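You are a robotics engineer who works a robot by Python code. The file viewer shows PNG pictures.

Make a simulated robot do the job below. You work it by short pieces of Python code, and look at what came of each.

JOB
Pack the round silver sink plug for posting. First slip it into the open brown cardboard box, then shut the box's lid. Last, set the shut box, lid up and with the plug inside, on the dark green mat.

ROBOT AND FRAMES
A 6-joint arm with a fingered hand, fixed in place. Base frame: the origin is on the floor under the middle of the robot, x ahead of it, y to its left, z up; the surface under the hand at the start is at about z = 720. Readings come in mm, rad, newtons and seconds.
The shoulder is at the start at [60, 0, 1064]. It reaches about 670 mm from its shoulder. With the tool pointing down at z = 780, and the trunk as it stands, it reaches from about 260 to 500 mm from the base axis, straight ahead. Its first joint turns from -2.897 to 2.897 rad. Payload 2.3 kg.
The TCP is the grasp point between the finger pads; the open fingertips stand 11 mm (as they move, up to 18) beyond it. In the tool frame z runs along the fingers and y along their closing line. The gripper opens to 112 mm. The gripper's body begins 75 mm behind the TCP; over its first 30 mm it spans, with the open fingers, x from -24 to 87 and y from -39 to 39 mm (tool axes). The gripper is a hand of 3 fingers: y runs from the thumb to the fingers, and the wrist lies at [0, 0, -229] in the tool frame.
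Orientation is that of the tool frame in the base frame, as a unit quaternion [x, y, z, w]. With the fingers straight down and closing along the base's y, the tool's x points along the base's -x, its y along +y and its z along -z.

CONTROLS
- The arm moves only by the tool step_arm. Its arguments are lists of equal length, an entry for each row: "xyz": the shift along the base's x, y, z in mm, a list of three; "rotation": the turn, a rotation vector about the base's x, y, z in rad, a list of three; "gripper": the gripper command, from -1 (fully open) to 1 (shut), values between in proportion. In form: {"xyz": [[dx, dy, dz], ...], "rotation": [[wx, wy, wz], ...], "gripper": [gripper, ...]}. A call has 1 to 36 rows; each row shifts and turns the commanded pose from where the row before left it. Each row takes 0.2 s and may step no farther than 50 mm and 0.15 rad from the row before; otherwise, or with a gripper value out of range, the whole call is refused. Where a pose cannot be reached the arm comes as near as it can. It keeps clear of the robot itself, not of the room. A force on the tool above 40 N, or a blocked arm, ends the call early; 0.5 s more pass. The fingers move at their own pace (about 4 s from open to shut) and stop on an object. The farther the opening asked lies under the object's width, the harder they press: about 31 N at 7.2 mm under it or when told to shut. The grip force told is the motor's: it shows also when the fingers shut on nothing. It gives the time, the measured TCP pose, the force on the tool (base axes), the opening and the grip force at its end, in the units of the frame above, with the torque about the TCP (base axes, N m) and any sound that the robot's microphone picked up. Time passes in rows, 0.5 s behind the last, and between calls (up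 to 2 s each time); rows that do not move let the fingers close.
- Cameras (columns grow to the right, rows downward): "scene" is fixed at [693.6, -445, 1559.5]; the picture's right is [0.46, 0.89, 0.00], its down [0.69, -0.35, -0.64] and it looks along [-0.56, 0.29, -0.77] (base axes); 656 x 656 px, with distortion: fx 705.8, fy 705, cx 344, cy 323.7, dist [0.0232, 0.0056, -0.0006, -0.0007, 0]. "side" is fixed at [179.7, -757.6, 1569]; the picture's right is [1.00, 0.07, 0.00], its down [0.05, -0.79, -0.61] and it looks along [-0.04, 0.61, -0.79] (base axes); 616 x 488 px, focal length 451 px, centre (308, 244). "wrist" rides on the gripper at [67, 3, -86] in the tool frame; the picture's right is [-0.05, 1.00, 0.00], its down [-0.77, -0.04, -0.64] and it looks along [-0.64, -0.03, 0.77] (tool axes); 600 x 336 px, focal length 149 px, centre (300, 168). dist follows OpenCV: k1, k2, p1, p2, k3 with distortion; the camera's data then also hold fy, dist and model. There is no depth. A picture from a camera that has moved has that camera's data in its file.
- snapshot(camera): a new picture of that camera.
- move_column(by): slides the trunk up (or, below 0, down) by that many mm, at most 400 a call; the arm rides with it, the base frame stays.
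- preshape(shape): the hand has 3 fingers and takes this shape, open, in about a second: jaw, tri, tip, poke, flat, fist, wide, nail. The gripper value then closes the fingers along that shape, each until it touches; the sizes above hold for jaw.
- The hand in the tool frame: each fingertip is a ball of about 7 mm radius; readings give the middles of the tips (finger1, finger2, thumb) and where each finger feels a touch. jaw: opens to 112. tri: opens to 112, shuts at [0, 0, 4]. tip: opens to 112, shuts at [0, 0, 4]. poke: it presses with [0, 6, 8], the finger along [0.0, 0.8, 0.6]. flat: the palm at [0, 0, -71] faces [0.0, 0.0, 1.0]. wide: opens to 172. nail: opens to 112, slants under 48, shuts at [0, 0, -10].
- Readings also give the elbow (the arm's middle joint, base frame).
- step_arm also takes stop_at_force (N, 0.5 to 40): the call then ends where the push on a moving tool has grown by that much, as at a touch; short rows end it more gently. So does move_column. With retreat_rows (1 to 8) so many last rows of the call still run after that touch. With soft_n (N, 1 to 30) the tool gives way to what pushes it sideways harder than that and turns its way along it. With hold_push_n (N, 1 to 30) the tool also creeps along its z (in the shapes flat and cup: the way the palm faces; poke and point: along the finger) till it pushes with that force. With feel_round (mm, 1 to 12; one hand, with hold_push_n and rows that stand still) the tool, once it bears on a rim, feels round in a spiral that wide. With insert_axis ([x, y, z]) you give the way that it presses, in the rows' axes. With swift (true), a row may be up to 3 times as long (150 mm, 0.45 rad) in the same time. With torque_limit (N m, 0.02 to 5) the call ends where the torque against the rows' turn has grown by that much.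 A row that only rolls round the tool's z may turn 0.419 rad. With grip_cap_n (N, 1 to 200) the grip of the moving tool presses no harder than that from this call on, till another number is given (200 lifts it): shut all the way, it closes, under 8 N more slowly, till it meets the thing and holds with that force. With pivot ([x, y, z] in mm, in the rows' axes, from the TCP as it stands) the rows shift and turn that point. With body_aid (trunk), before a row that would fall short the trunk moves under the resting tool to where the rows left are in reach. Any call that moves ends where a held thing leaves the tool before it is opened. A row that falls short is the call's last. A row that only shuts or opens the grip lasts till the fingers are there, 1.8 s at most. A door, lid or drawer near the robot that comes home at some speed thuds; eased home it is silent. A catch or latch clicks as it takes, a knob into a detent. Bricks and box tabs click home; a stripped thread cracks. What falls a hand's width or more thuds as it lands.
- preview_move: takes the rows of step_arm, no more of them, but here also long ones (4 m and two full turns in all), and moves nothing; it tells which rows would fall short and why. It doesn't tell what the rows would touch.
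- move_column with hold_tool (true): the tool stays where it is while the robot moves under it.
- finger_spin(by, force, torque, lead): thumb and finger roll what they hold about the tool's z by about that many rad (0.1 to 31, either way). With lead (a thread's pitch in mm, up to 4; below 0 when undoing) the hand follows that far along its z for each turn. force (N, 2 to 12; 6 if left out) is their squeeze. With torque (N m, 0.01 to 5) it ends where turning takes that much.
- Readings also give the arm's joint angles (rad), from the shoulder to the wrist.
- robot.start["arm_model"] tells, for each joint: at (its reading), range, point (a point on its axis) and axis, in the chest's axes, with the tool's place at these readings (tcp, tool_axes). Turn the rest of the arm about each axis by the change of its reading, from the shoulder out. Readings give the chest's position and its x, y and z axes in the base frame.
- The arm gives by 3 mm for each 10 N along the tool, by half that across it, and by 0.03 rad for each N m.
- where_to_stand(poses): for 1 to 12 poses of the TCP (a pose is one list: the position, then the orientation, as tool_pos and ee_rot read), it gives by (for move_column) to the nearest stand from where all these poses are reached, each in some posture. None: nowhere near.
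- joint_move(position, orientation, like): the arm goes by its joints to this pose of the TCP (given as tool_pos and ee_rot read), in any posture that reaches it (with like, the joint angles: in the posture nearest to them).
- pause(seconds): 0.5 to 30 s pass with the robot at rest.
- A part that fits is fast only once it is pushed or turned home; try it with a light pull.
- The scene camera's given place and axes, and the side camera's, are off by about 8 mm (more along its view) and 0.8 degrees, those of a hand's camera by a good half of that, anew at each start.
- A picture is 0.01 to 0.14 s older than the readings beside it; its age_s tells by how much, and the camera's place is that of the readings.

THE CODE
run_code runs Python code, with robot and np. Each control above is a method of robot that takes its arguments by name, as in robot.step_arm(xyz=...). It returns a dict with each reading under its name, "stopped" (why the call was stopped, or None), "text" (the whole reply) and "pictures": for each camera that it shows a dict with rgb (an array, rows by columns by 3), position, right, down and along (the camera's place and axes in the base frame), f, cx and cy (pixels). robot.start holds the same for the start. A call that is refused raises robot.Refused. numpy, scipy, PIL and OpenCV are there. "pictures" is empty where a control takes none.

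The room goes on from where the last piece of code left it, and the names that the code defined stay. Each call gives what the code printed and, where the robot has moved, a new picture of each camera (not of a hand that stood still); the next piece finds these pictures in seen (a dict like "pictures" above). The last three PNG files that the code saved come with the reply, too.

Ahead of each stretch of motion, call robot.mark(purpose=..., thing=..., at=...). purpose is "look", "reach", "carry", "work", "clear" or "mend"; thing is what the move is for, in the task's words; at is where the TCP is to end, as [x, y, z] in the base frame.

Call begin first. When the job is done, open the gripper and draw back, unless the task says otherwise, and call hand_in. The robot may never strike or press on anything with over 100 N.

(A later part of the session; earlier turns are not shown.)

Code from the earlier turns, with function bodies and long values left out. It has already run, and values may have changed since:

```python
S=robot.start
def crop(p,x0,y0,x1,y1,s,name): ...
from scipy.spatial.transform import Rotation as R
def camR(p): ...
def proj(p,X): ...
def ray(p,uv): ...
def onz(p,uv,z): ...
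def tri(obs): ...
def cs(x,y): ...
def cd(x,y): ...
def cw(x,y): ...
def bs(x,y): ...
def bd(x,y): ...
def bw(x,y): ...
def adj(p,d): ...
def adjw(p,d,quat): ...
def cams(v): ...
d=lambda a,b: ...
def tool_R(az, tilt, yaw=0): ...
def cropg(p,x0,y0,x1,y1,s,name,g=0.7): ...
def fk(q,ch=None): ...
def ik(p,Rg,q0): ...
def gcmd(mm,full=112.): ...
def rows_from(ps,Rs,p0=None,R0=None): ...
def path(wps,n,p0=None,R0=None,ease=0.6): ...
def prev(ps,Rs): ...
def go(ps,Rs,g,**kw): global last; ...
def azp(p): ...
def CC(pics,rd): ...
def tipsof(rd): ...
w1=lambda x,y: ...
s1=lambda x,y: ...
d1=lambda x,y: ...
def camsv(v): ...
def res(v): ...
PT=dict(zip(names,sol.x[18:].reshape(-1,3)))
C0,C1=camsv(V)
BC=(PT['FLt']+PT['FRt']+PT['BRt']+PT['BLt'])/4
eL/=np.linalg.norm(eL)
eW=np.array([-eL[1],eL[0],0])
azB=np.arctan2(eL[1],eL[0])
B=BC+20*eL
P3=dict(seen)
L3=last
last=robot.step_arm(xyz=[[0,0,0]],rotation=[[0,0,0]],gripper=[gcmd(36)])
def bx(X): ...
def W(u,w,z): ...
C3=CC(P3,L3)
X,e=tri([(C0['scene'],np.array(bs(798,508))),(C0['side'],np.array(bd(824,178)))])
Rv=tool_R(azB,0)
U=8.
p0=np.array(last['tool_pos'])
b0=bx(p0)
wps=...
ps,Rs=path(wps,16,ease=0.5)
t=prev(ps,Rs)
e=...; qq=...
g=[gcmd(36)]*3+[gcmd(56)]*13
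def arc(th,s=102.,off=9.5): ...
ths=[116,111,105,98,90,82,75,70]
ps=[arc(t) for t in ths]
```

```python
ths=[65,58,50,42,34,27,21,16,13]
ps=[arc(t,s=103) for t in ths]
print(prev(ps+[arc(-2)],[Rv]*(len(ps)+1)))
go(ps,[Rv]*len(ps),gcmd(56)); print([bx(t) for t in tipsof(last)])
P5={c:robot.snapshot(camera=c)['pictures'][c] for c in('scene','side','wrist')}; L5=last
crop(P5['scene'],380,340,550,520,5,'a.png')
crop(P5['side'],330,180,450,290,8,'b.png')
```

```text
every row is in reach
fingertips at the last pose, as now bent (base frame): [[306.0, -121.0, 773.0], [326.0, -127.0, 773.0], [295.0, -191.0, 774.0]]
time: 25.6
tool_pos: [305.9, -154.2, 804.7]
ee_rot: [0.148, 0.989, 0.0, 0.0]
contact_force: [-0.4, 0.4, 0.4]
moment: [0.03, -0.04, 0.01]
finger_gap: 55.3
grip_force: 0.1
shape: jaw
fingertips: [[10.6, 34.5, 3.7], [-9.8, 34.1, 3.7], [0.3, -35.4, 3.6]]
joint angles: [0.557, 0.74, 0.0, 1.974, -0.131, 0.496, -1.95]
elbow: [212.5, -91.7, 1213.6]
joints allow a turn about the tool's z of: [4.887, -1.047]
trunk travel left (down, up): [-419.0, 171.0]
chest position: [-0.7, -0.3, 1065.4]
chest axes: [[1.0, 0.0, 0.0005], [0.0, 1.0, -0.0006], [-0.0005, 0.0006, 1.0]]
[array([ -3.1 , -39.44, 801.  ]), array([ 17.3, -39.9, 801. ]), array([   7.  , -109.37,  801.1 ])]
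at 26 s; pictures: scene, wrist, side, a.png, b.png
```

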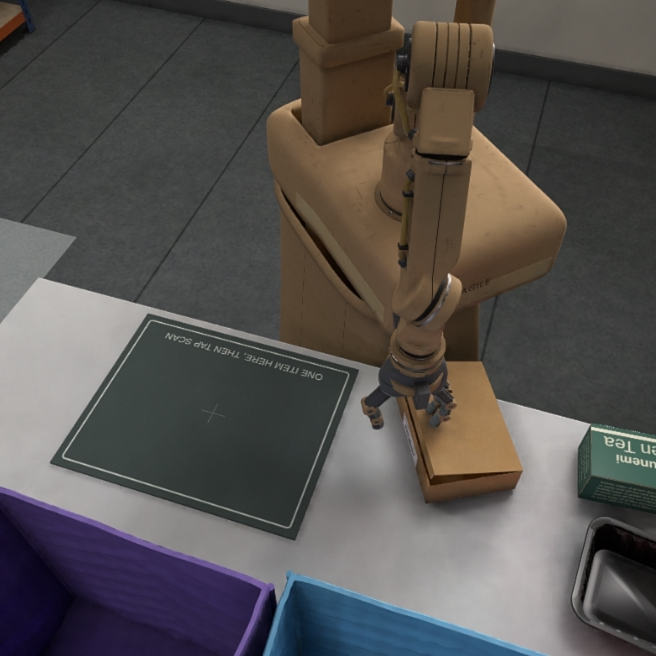

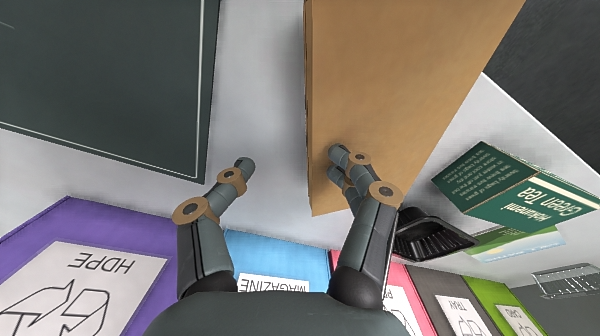

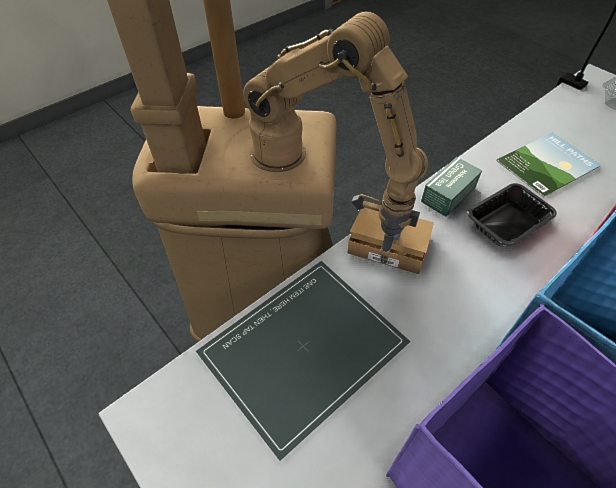

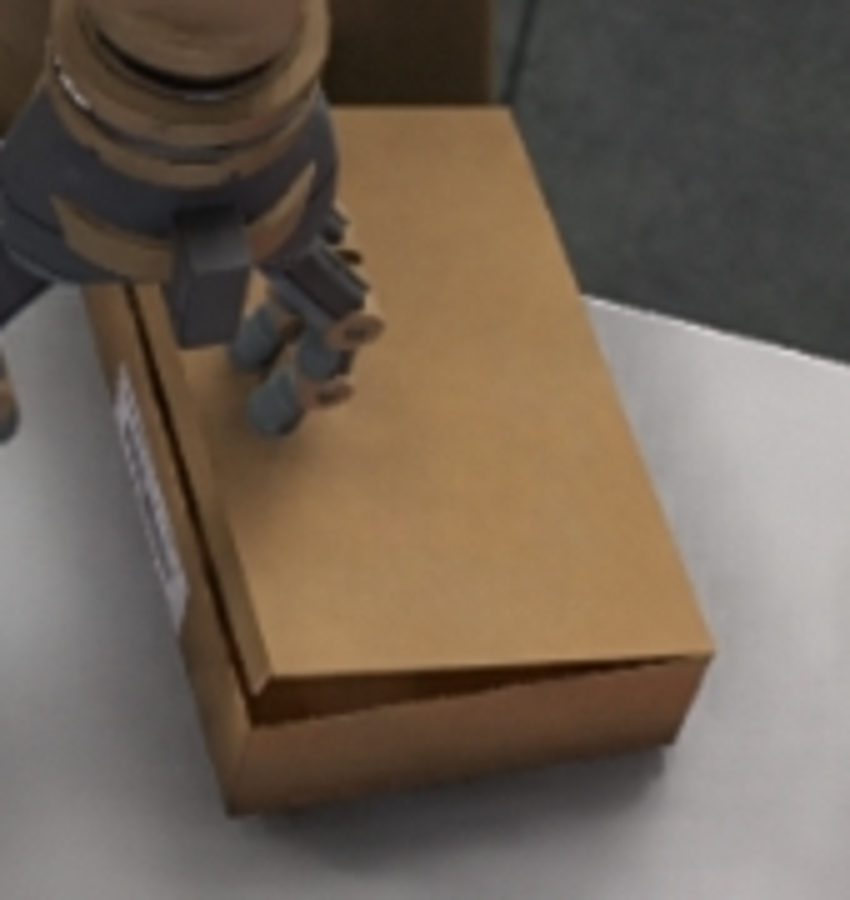

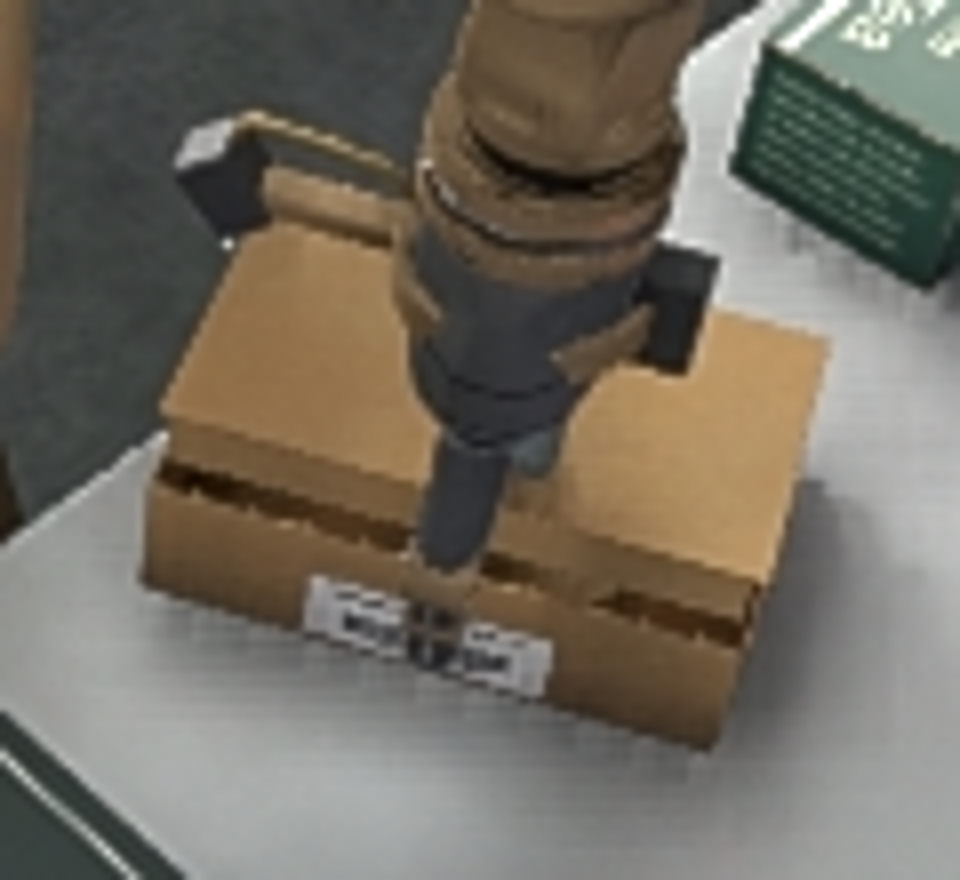

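```python
ths=[10.5,8,6,4,2.5,1,0,-1,-2]
ps=[arc(t,s=103) for t in ths]
robot.mark(purpose='work',thing="box's lid",at=[float(v) for v in arc(0,s=103)])
go(ps,[Rv]*len(ps),gcmd(56),stop_at_force=8); print([bx(t) for t in tipsof(last)])
P6={c:robot.snapshot(camera=c)['pictures'][c] for c in('scene','side','wrist')}; L6=last
crop(P6['scene'],380,340,550,520,5,'a.png')
crop(P6['side'],330,180,450,290,8,'b.png')
```

```text
time: 27.8
tool_pos: [307.3, -157.7, 781.8]
ee_rot: [0.15, 0.989, 0.0, 0.0]
contact_force: [0.0, -0.1, 3.7]
moment: [0.16, -0.04, 0.01]
finger_gap: 55.9
grip_force: 0.1
shape: jaw
fingertips: [[10.4, 35.5, 4.7], [-9.8, 35.5, 5.6], [0.3, -35.4, 3.6]]
touch: [[10.0, 36.1, 11.8], [-10.1, 36.9, 11.1], -]
joint angles: [0.567, 0.831, 0.0, 1.939, -0.105, 0.433, -1.953]
elbow: [220.8, -102.0, 1193.9]
joints allow a turn about the tool's z of: [4.887, -1.047]
trunk travel left (down, up): [-420.0, 170.0]
chest position: [-1.0, -0.1, 1065.4]
chest axes: [[1.0, 0.0, 0.0008], [0.0, 1.0, -0.0007], [-0.0008, 0.0007, 1.0]]
heard: click
stopped in row 9: the force on the tool changed by as much as was asked; the commanded pose now lies on the row's line, as far along as the tool got
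[array([ -0.4 , -41.34, 777.1 ]), array([ 19.8 , -41.48, 776.2 ]), array([   9.21, -112.31,  778.2 ])]
at 28 s; pictures: scene, wrist, side, a.png, b.png
```

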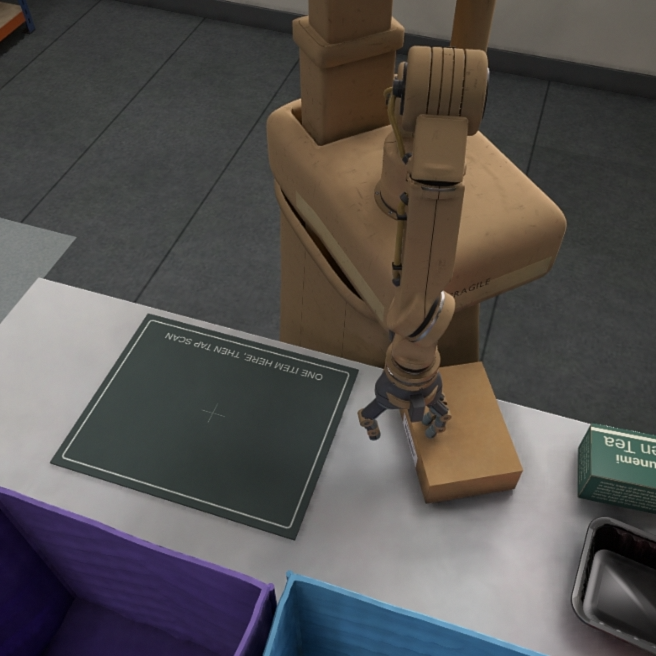

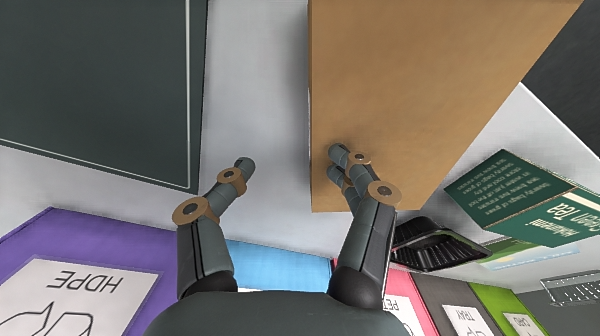

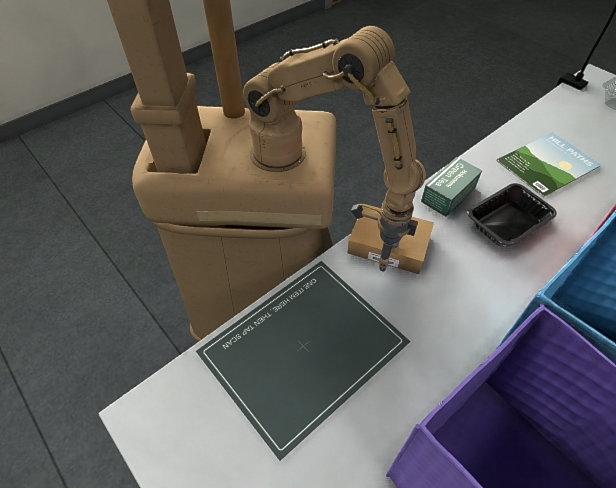

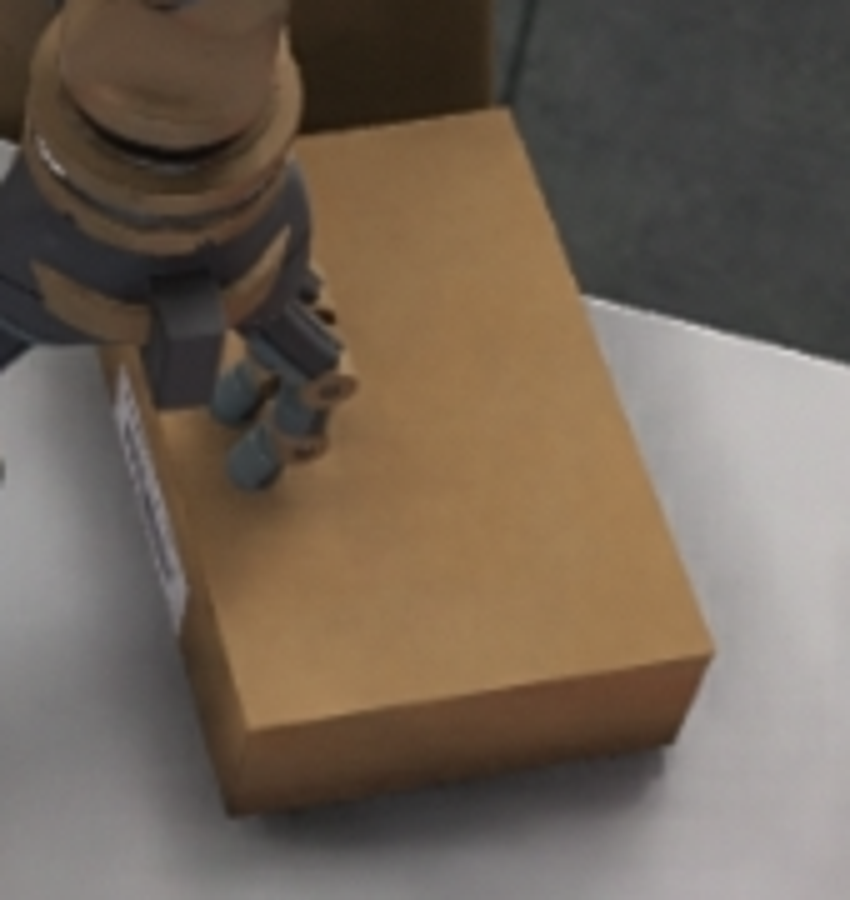

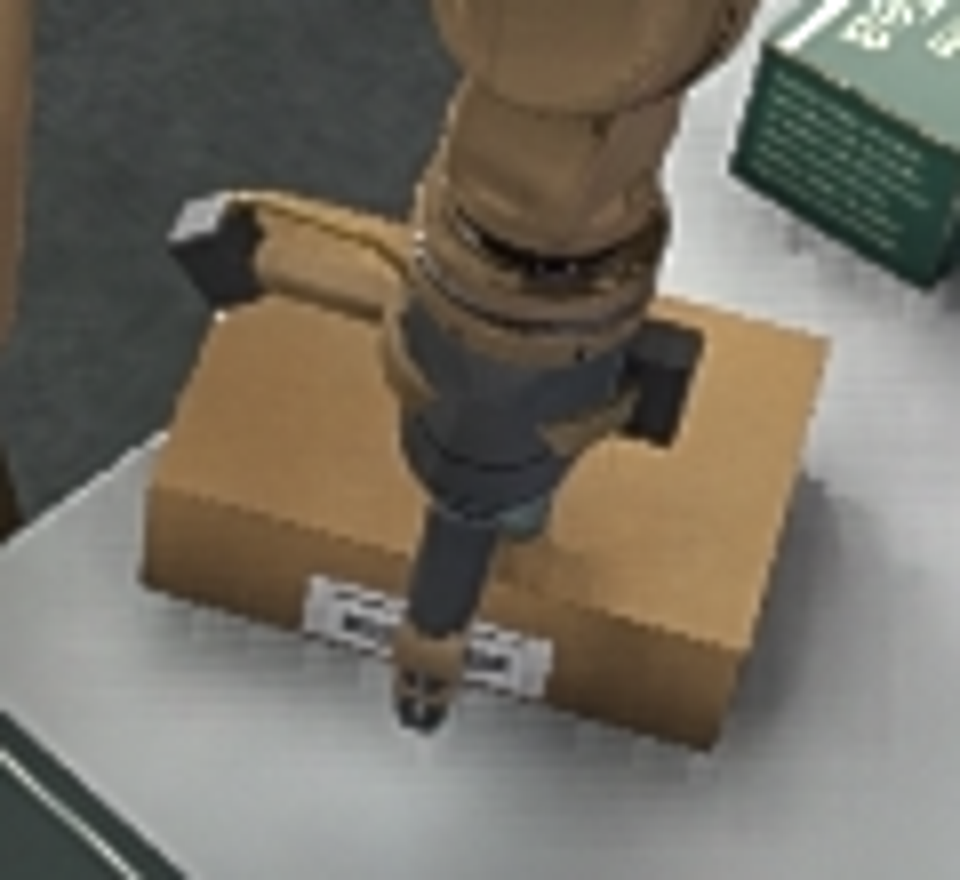

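```python
UG=10.
robot.mark(purpose='reach',thing='shut box',at=[float(v) for v in W(UG,0,742)])
ps,Rs=path([(W(9,-70,796),Rv),(W(UG,-40,800),Rv),(W(UG,0,797),Rv)],7,ease=0.4)
go(ps,Rs,[gcmd(56)]+[-1]*6)
last=robot.preshape(shape='wide'); print(last['text']); print([bx(t) for t in tipsof(last)])
```

```text
time: 29.6
tool_pos: [328.8, -82.7, 797.0]
ee_rot: [0.145, 0.989, -0.001, 0.0]
contact_force: [0.1, -0.3, 0.6]
moment: [0.04, -0.01, 0.0]
finger_gap: 111.3
grip_force: 0.1
shape: jaw
fingertips: [[9.6, 63.2, 4.7], [-10.0, 62.3, 4.5], [0.1, -63.0, 3.6]]
joint angles: [0.3, 0.75, 0.0, 2.019, -0.113, 0.431, -1.686]
elbow: [227.1, -53.2, 1209.6]
joints allow a turn about the tool's z of: [4.712, -1.222]
trunk travel left (down, up): [-420.0, 170.0]
chest position: [-0.6, -0.0, 1065.4]
chest axes: [[1.0, 0.0, 0.0004], [0.0, 1.0, -0.0009], [-0.0004, 0.0009, 1.0]]
time: 30.5
tool_pos: [329.3, -82.6, 797.1]
ee_rot: [0.145, 0.989, -0.001, 0.0]
contact_force: [-0.3, -0.1, 0.1]
moment: [-0.05, 0.01, -0.01]
finger_gap: 171.2
grip_force: 0.1
shape: wide
fingertips: [[9.7, 93.1, -17.2], [-10.8, 90.9, -14.6], [-0.1, -92.4, -19.6]]
joint angles: [0.3, 0.75, 0.0, 2.018, -0.11, 0.435, -1.691]
elbow: [227.1, -53.2, 1209.6]
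trunk travel left (down, up): [-420.0, 170.0]
chest position: [-0.6, -0.0, 1065.4]
chest axes: [[1.0, 0.0, 0.0004], [0.0, 1.0, -0.0008], [-0.0004, 0.0008, 1.0]]
[array([ -0.94,  94.45, 814.11]), array([ 19.56,  92.3 , 811.52]), array([  9.41, -91.02, 816.88])]
at 31 s; pictures: scene, wrist, side
```

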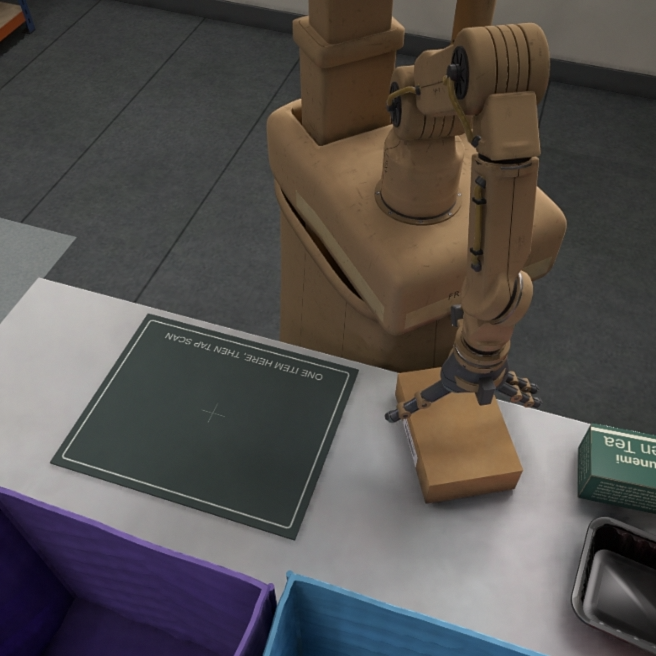

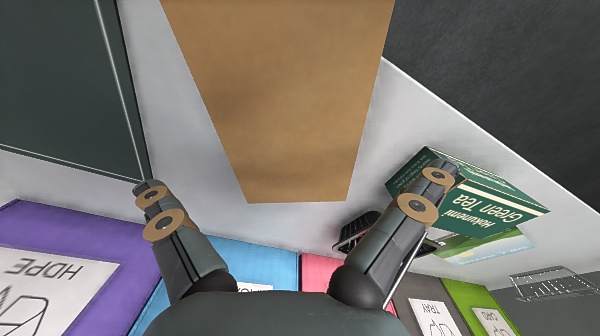

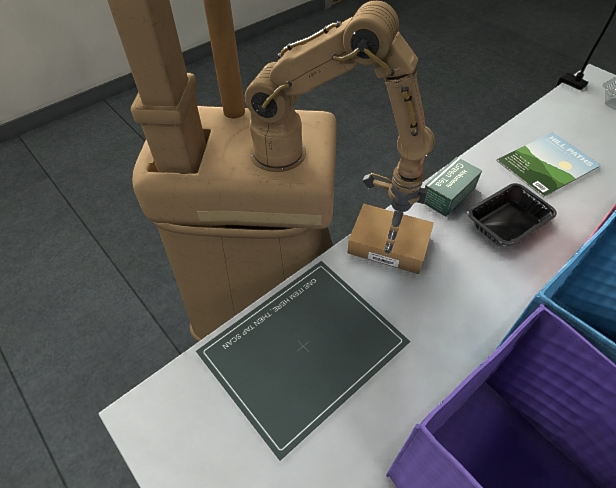

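```python
P7=dict(seen); L7=last; C7=CC(P7,L7)
def toolpt(C,rd,uv,x):
    o,d=ray(C['wrist'],uv); Ri=R.from_quat(rd['ee_rot']).inv(); o=Ri.apply(o-rd['tool_pos']); d=Ri.apply(d); return o+d*(x-o[0])/d[0]
print('jaw open f',toolpt(C0,S,(388,192.5),20.5),toolpt(C0,S,(384.5,158.5),19),'thumb',toolpt(C0,S,(193.5,207),11),toolpt(C0,S,(199,175),9.5))
print('wide f',toolpt(C7,L7,(418,206),20.5),toolpt(C7,L7,(438,175),19),'thumb',toolpt(C7,L7,(163,222),11),toolpt(C7,L7,(151,195),9.5))
print('lid corners',bx(onz(C7['wrist'],(247.5,203),769)),bx(onz(C7['wrist'],(346.5,201),769)),bx(onz(C7['wrist'],(160,0),769)),bx(onz(C7['wrist'],(395,0),769)))
print('tea bottom corners',bx(onz(C7['wrist'],(385,184),720.5)),bx(onz(C7['side'],(421.5,201),720.5)),bx(onz(C7['side'],(446,216),720.5)))
```

```text
jaw open f [ 20.5  45.6 -42.8] [ 19.    55.7  -16.66] thumb [ 11.   -46.03 -40.75] [  9.5  -57.95 -14.83]
wide f [ 20.5   52.2  -50.22] [ 19.    73.25 -31.81] thumb [ 11.   -56.96 -48.65] [  9.5  -78.21 -30.63]
lid corners [ 85.35 -61.59 769.  ] [ 86.07  59.43 769.  ] [-82.64 -61.23 769.  ] [-77.15  59.   769.  ]
tea bottom corners [109.48 133.31 720.5 ] [ 42.4  164.46 720.5 ] [110.35 135.2  720.5 ]
at 31 s; pictures: none, as the robot has not moved
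```

```python
ps,Rs=path([(W(UG,-0.7,768),Rv)],6,ease=0.4)
go(ps,Rs,gcmd(134,172)); print([bx(t) for t in tipsof(last)])
```

```text
time: 32.2
tool_pos: [329.9, -85.2, 767.2]
ee_rot: [0.144, 0.99, -0.001, 0.0]
contact_force: [-0.1, 0.5, 0.2]
moment: [0.03, -0.02, -0.02]
finger_gap: 136.7
grip_force: 0.2
shape: wide
fingertips: [[9.1, 78.4, -4.6], [-9.5, 73.6, -2.0], [-0.3, -74.6, -3.2]]
joint angles: [0.307, 0.869, 0.0, 1.979, -0.086, 0.339, -1.674]
elbow: [243.6, -58.7, 1187.4]
joints allow a turn about the tool's z of: [4.712, -1.222]
trunk travel left (down, up): [-420.0, 170.0]
chest position: [-0.6, -0.0, 1065.4]
chest axes: [[1.0, 0.0, 0.0003], [0.0, 1.0, -0.0008], [-0.0003, 0.0008, 1.0]]
[array([  0.86,  77.39, 771.64]), array([ 19.48,  72.68, 769.06]), array([ 11.06, -75.56, 770.55])]
at 32 s; pictures: scene, wrist, side
```

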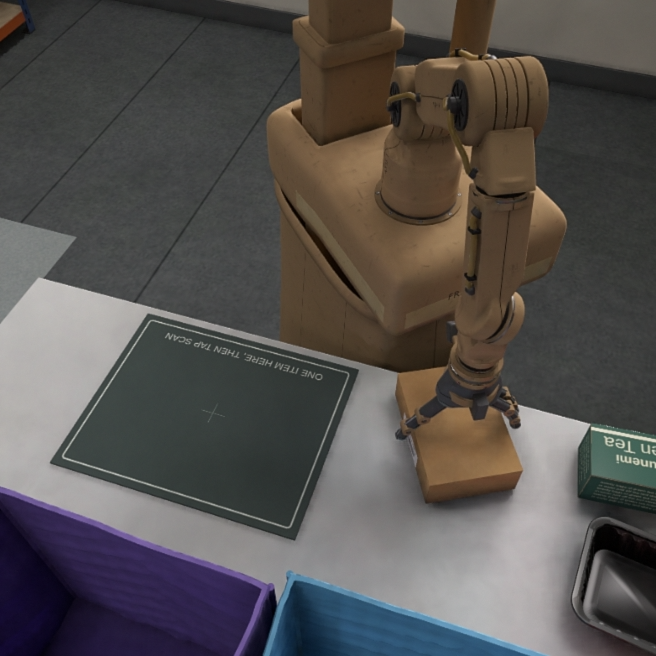

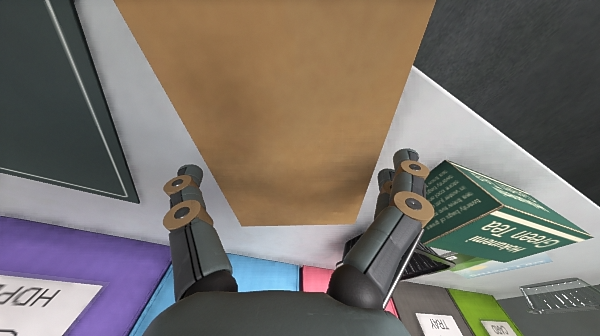

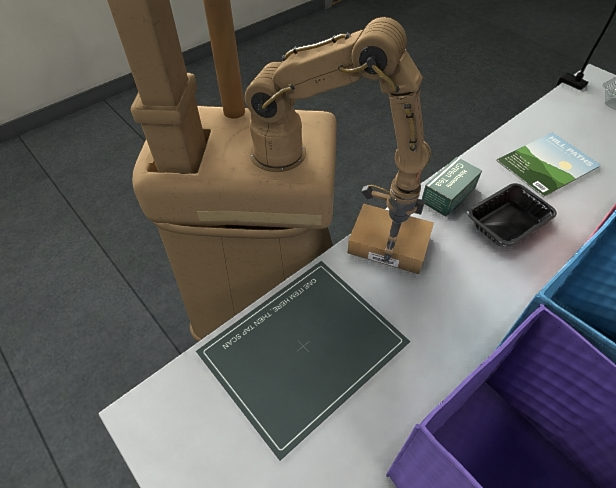

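```python
P8=dict(seen); L8=last; C8=CC(P8,L8)
print('f',toolpt(C8,L8,(414,204),20.5),toolpt(C8,L8,(415,167),19),'thumb',toolpt(C8,L8,(181.5,213),11),toolpt(C8,L8,(177,183.5),9.5))
cropg(P8['wrist'],140,130,460,320,3,'a.png')
cropg(P8['scene'],385,350,535,460,7,'b.png')
```

```text
f [ 20.5   53.84 -47.84] [ 19.    68.99 -23.42] thumb [ 11.   -50.52 -42.66] [  9.5  -68.63 -20.13]
at 32 s; pictures: a.png, b.png
```

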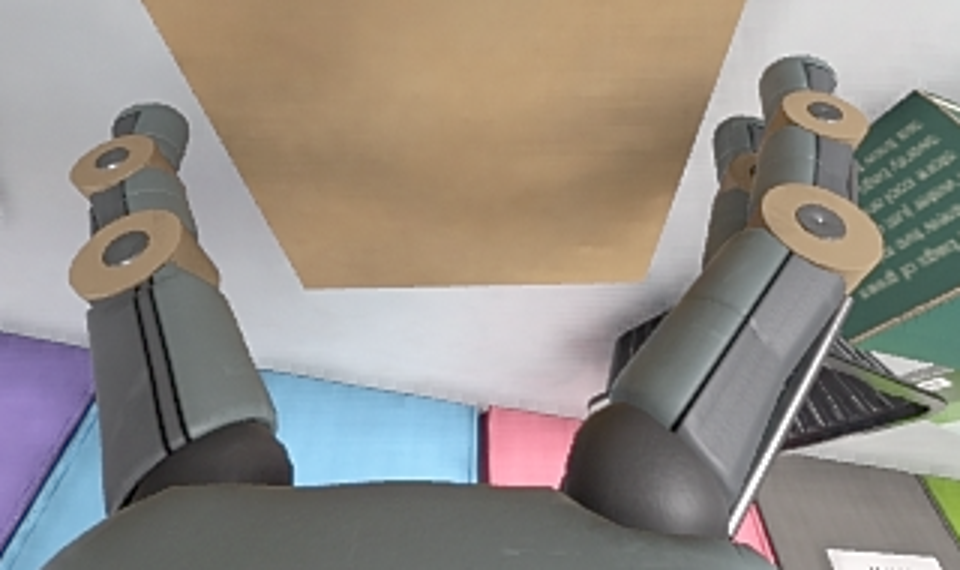

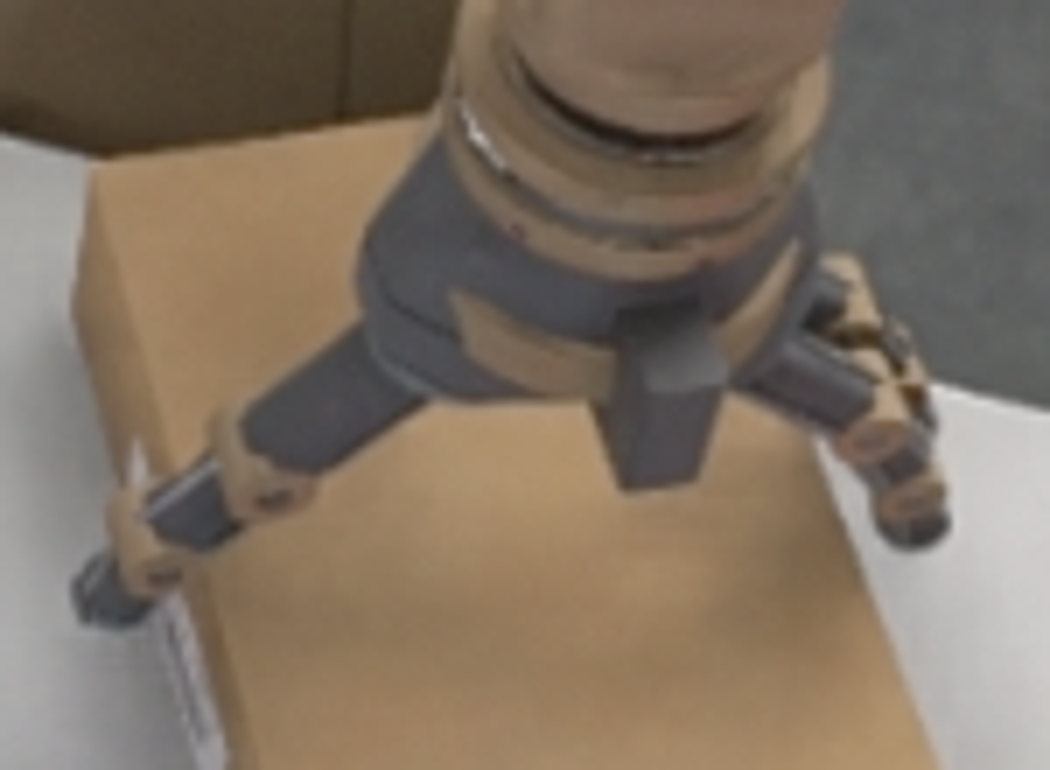

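```python
Gb=W(UG,-0.7,759)
robot.mark(purpose='reach',thing='shut box',at=[float(v) for v in Gb])
ps,Rs=path([(Gb,Rv)],2,ease=0.3)
ps=list(ps)+[Gb]*5; Rs=Rs+[Rv]*5
go(ps,Rs,[gcmd(134,172)]*3+[1]*4,grip_cap_n=14); print([bx(t) for t in tipsof(last)])
```

```text
time: 34.5
tool_pos: [330.6, -85.4, 759.8]
ee_rot: [0.149, 0.989, -0.001, -0.001]
contact_force: [-0.1, 1.2, 2.5]
mean force: [0.34, 1.02, 1.67]
moment: [-0.01, 0.0, -0.01]
finger_gap: 123.3
grip_force: 13.8
shape: wide
fingertips: [[10.3, 68.4, 0.8], [-9.6, 68.3, 1.2], [0.1, -65.2, 2.2]]
touch: [[9.6, 60.9, -10.8], [-10.1, 61.2, -10.9], [-0.6, -59.6, -11.0]]
joint angles: [0.312, 0.901, 0.0, 1.969, -0.08, 0.316, -1.662]
elbow: [249.6, -59.9, 1183.9]
joints allow a turn about the tool's z of: [4.712, -1.222]
trunk travel left (down, up): [-420.0, 170.0]
chest position: [-0.7, 0.3, 1065.4]
chest axes: [[1.0, 0.0, 0.0005], [0.0, 1.0, -0.0011], [-0.0005, 0.0011, 1.0]]
[array([  1.13,  67.49, 758.86]), array([ 21.03,  67.29, 758.43]), array([ 10.67, -66.17, 757.75])]
at 35 s; pictures: scene, wrist, side
```

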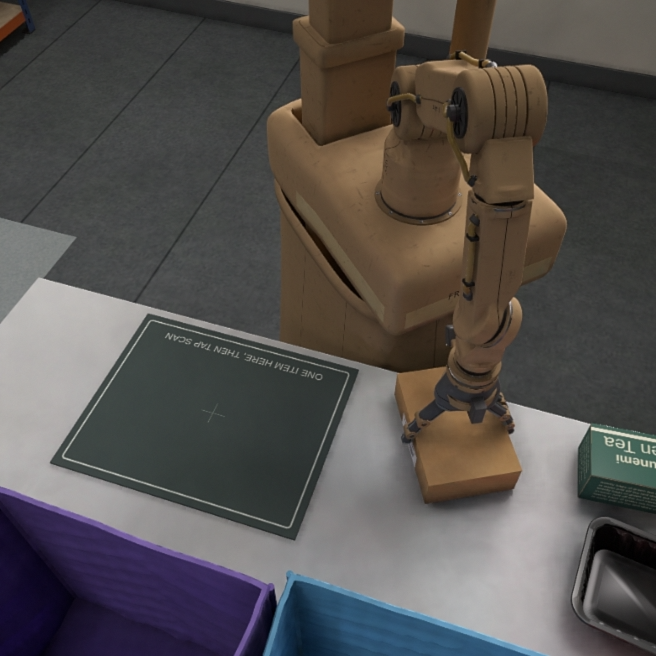

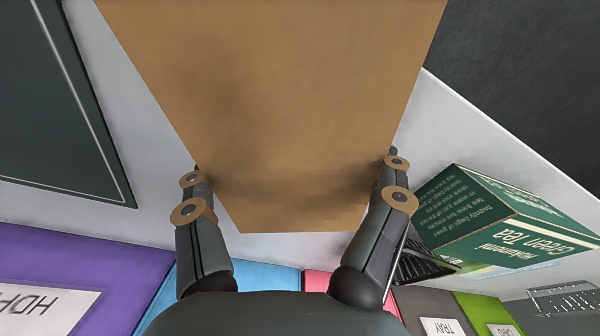

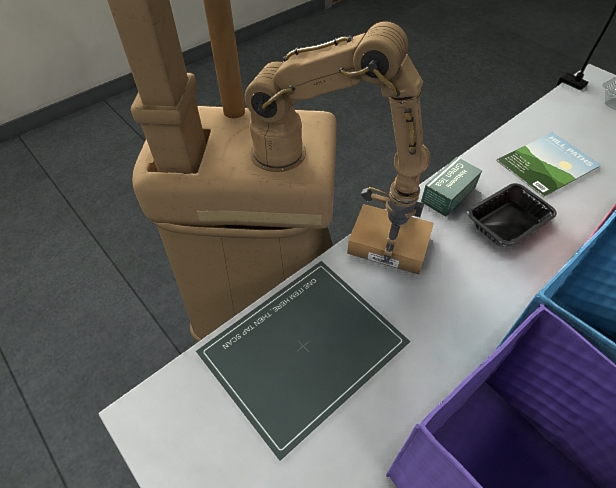

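```python
L9=last
azM=np.radians(-45.0); Rm_=tool_R(azM,0)
MC=PT['MC']; D=np.array([MC[0]+UG*np.cos(azM),MC[1]+UG*np.sin(azM),761.5])
robot.mark(purpose='carry',thing='shut box',at=[float(v) for v in D])
ps,Rs=path([(np.array(last['tool_pos'])+[0,-3,21],R.from_quat(last['ee_rot']))],5,ease=0.7)
go(ps,Rs,1.0)
P10={c:robot.snapshot(camera=c)['pictures'][c] for c in('scene','side','wrist')}; L10=last
crop(P10['scene'],380,340,550,520,5,'a.png')
crop(P10['side'],330,180,450,290,8,'b.png')
```

```text
time: 36.0
tool_pos: [329.6, -89.5, 779.7]
ee_rot: [0.149, 0.989, -0.001, -0.002]
contact_force: [0.0, -0.9, -0.3]
moment: [0.0, 0.0, -0.03]
finger_gap: 122.1
grip_force: 13.9
shape: wide
fingertips: [[9.6, 66.8, 1.2], [-9.6, 68.3, 1.2], [0.1, -65.2, 2.2]]
touch: [[10.4, 61.4, -9.3], [-9.7, 61.0, -9.1], [-0.1, -58.9, -9.8]]
joint angles: [0.316, 0.82, 0.0, 1.993, -0.098, 0.382, -1.682]
elbow: [238.7, -60.8, 1198.2]
joints allow a turn about the tool's z of: [4.712, -1.222]
trunk travel left (down, up): [-420.0, 170.0]
chest position: [-0.5, -0.1, 1065.4]
chest axes: [[1.0, 0.0, 0.0003], [0.0, 1.0, -0.0008], [-0.0003, 0.0008, 1.0]]
at 36 s; pictures: scene, wrist, side, a.png, b.png
```

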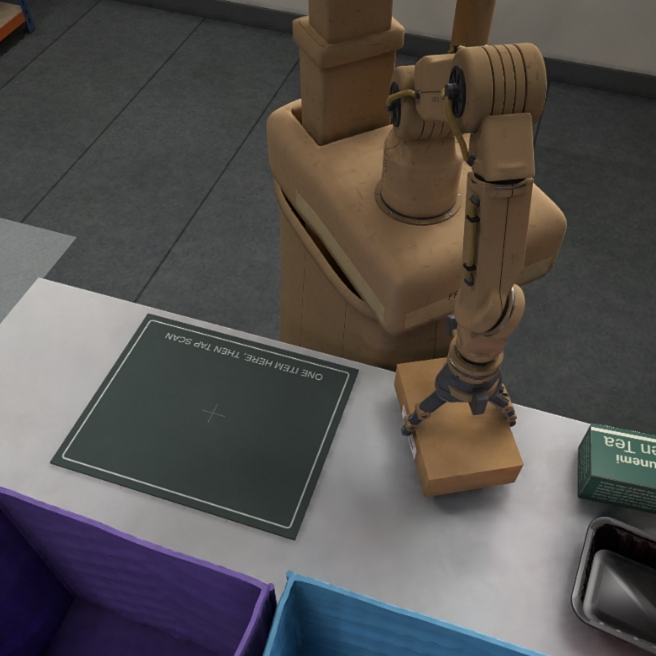

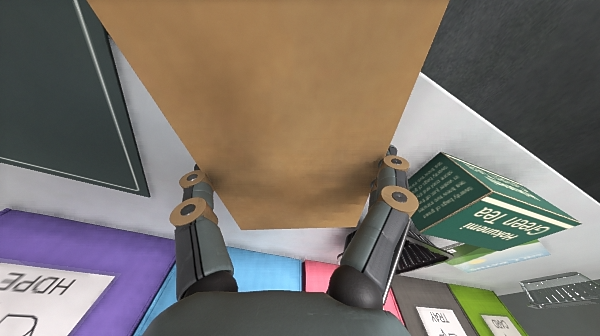

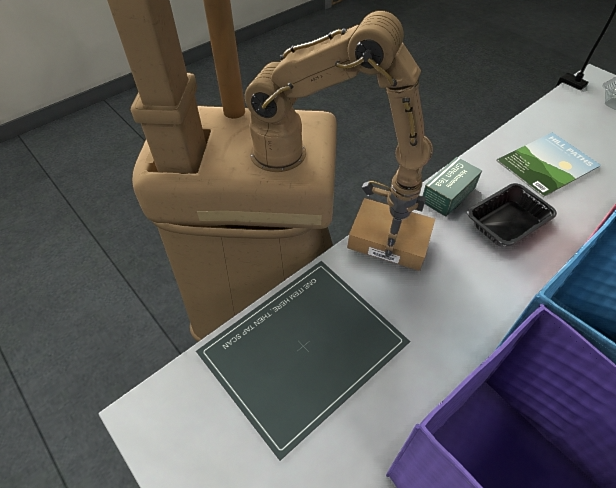

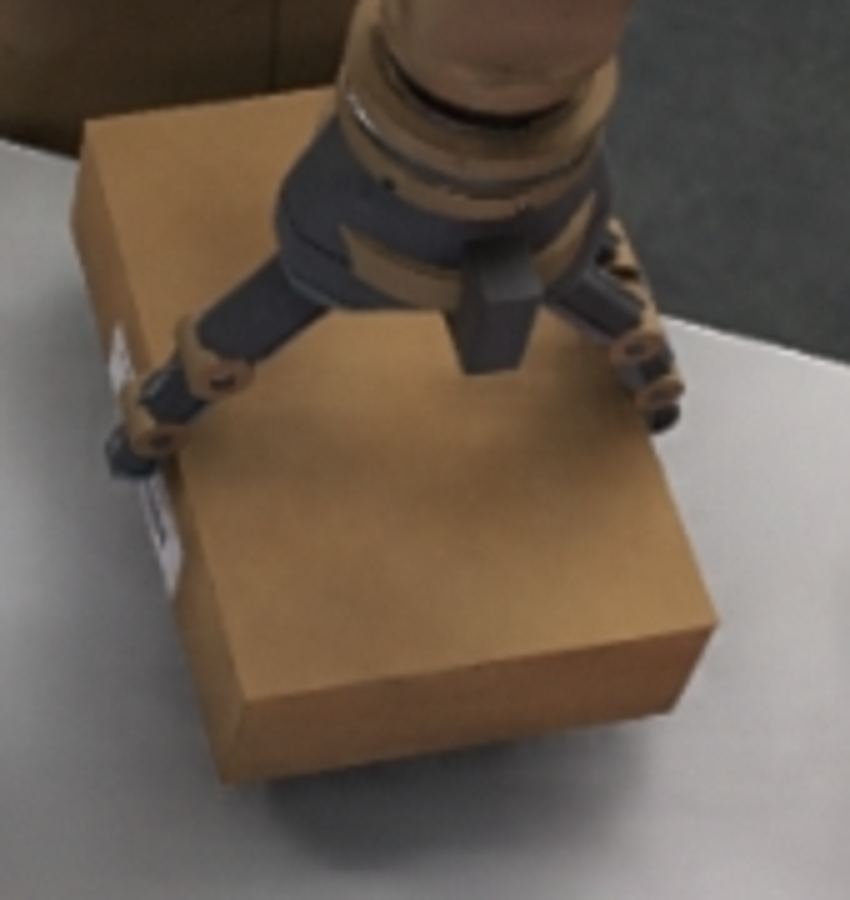

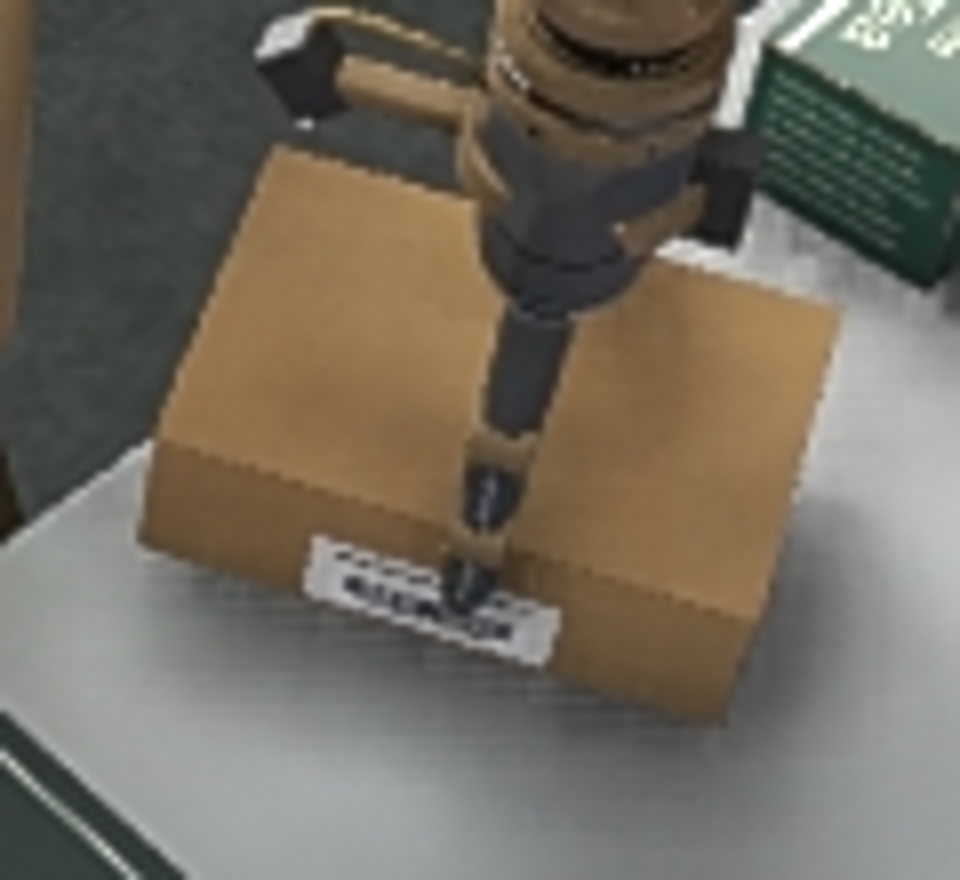

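```python
ps,Rs=path([(np.array([258,-241,782.]),tool_R((azB+azM)/2,0)),(np.array([165,-345,778.]),tool_R(azM+0.03,0)),(np.array([D[0],D[1],770.]),Rm_)],14,ease=0.8)
t=prev(list(ps)+[D],Rs+[Rm_]); print(t)
if t.startswith('every'):
    robot.mark(purpose='carry',thing='shut box',at=[float(v) for v in D])
    go(ps,Rs,1.0)
    if not last['stopped']:
        ps,Rs=path([(np.array([*last['tool_pos'][:2],760.5]),R.from_quat(last['ee_rot']))],4,ease=0)
        go(ps,Rs,1.0,stop_at_force=3)
```

```text
every row is in reach
fingertips at the last pose, as now bent (base frame): [[184.0, -309.0, 762.0], [199.0, -322.0, 762.0], [98.0, -409.0, 760.0]]
time: 39.9
tool_pos: [143.1, -363.1, 772.8]
ee_rot: [0.382, 0.924, 0.003, 0.002]
contact_force: [-0.1, 0.5, 0.1]
moment: [0.02, -0.05, 0.03]
finger_gap: 116.7
grip_force: 13.6
shape: wide
fingertips: [[10.1, 67.3, 1.3], [-10.0, 67.2, 1.6], [-0.1, -63.5, 1.5]]
touch: [[10.1, 61.6, 0.0], [-10.8, 61.8, -0.3], [-0.2, -57.9, -7.8]]
joint angles: [1.347, 1.079, 0.0, 1.379, -0.197, 0.798, -2.351]
elbow: [108.9, -209.3, 1147.8]
joints allow a turn about the tool's z of: [5.236, -0.524]
trunk travel left (down, up): [-420.0, 170.0]
chest position: [-1.7, -0.4, 1064.0]
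chest axes: [[1.0, 0.0, 0.001], [0.0, 1.0, 0.0002], [-0.001, -0.0002, 1.0]]
time: 40.8
tool_pos: [142.7, -363.0, 772.7]
ee_rot: [0.382, 0.924, 0.005, 0.004]
contact_force: [-0.2, -0.3, 0.5]
moment: [0.08, -0.02, -0.01]
finger_gap: 116.7
grip_force: 14.2
shape: wide
fingertips: [[9.4, 66.9, 0.9], [-10.0, 67.2, 1.6], [-0.1, -63.5, 1.5]]
touch: [[10.3, 62.0, -0.3], [-10.5, 62.5, 0.4], [-0.2, -58.0, -7.7]]
joint angles: [1.349, 1.08, 0.0, 1.375, -0.194, 0.799, -2.356]
elbow: [108.1, -213.5, 1145.2]
joints allow a turn about the tool's z of: [5.236, -0.524]
trunk travel left (down, up): [-419.0, 171.0]
chest position: [-1.9, -0.3, 1064.0]
chest axes: [[1.0, 0.0, 0.0011], [0.0, 1.0, 0.0001], [-0.0011, -0.0001, 1.0]]
stopped in row 2: the force on the tool changed by as much as was asked; the commanded pose now lies on the row's line, as far along as the tool got
at 41 s; pictures: scene, wrist, side
```

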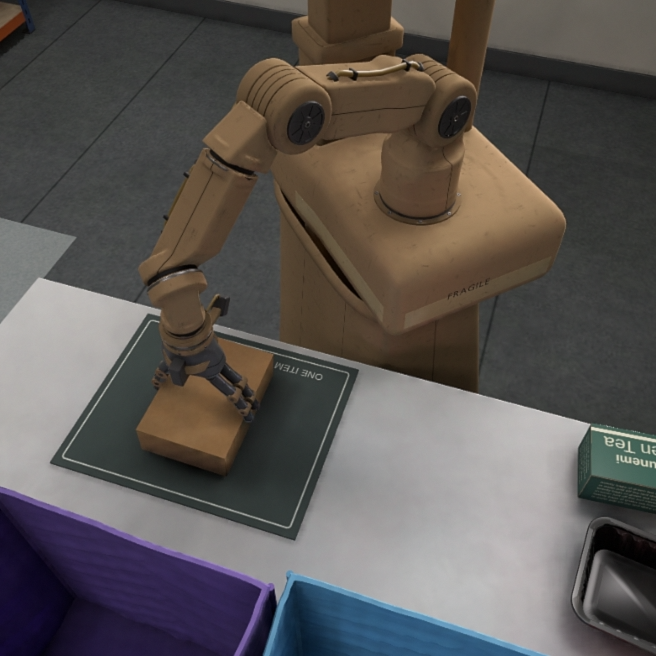

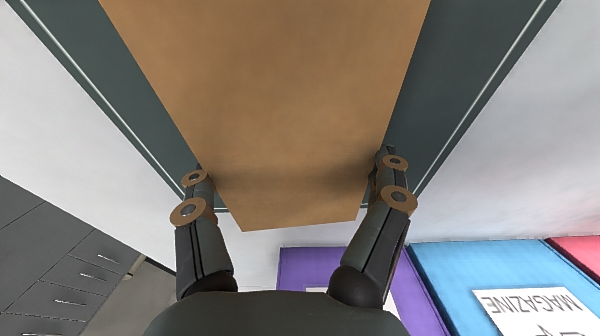

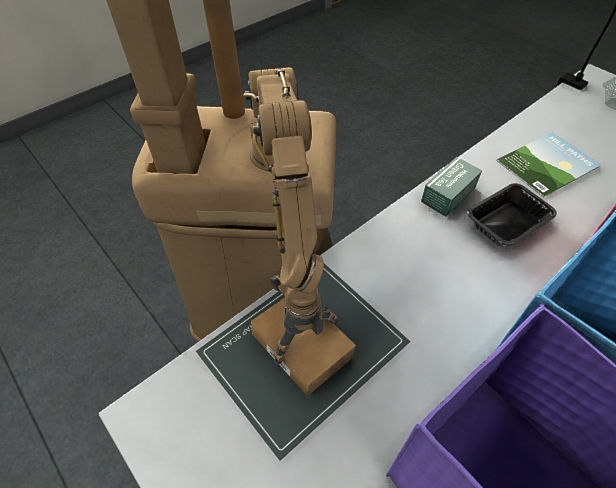

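```python
eL2=np.array([np.cos(azM),np.sin(azM),0]); eW2=np.array([-eL2[1],eL2[0],0])
robot.mark(purpose='carry',thing='shut box',at=[141.,-365.,769.])
last=robot.step_arm(xyz=[[0,0,0]]*3,rotation=[[float(v) for v in eL2*0.021]]*3,gripper=[1]*3,pivot=[float(v) for v in 58*eW2+[0,0,-50]],stop_at_force=4); print(last['text'])
P11={c:robot.snapshot(camera=c)['pictures'][c] for c in('scene','side','wrist')}
crop(P11['scene'],120,320,290,490,5,'a.png')
crop(P11['side'],240,285,365,405,8,'b.png')
```

```text
time: 41.8
tool_pos: [140.4, -364.9, 768.2]
ee_rot: [0.381, 0.924, 0.033, 0.013]
contact_force: [-0.6, 0.4, 1.0]
moment: [0.04, -0.07, -0.03]
finger_gap: 116.7
grip_force: 13.9
shape: wide
fingertips: [[9.4, 66.9, 0.9], [-9.7, 67.8, 1.0], [-0.1, -63.5, 1.5]]
touch: [[9.7, 62.0, -0.3], [-10.0, 62.6, -0.1], [-0.8, -58.4, -7.6]]
joint angles: [1.386, 1.134, 0.0, 1.278, -0.155, 0.901, -2.471]
elbow: [103.8, -216.9, 1133.0]
joints allow a turn about the tool's z of: [5.411, -0.524]
trunk travel left (down, up): [-419.0, 171.0]
chest position: [-2.0, -0.4, 1064.0]
chest axes: [[1.0, 0.0, 0.0012], [0.0, 1.0, 0.0002], [-0.0012, -0.0002, 1.0]]
at 42 s; pictures: scene, wrist, side, a.png, b.png
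```

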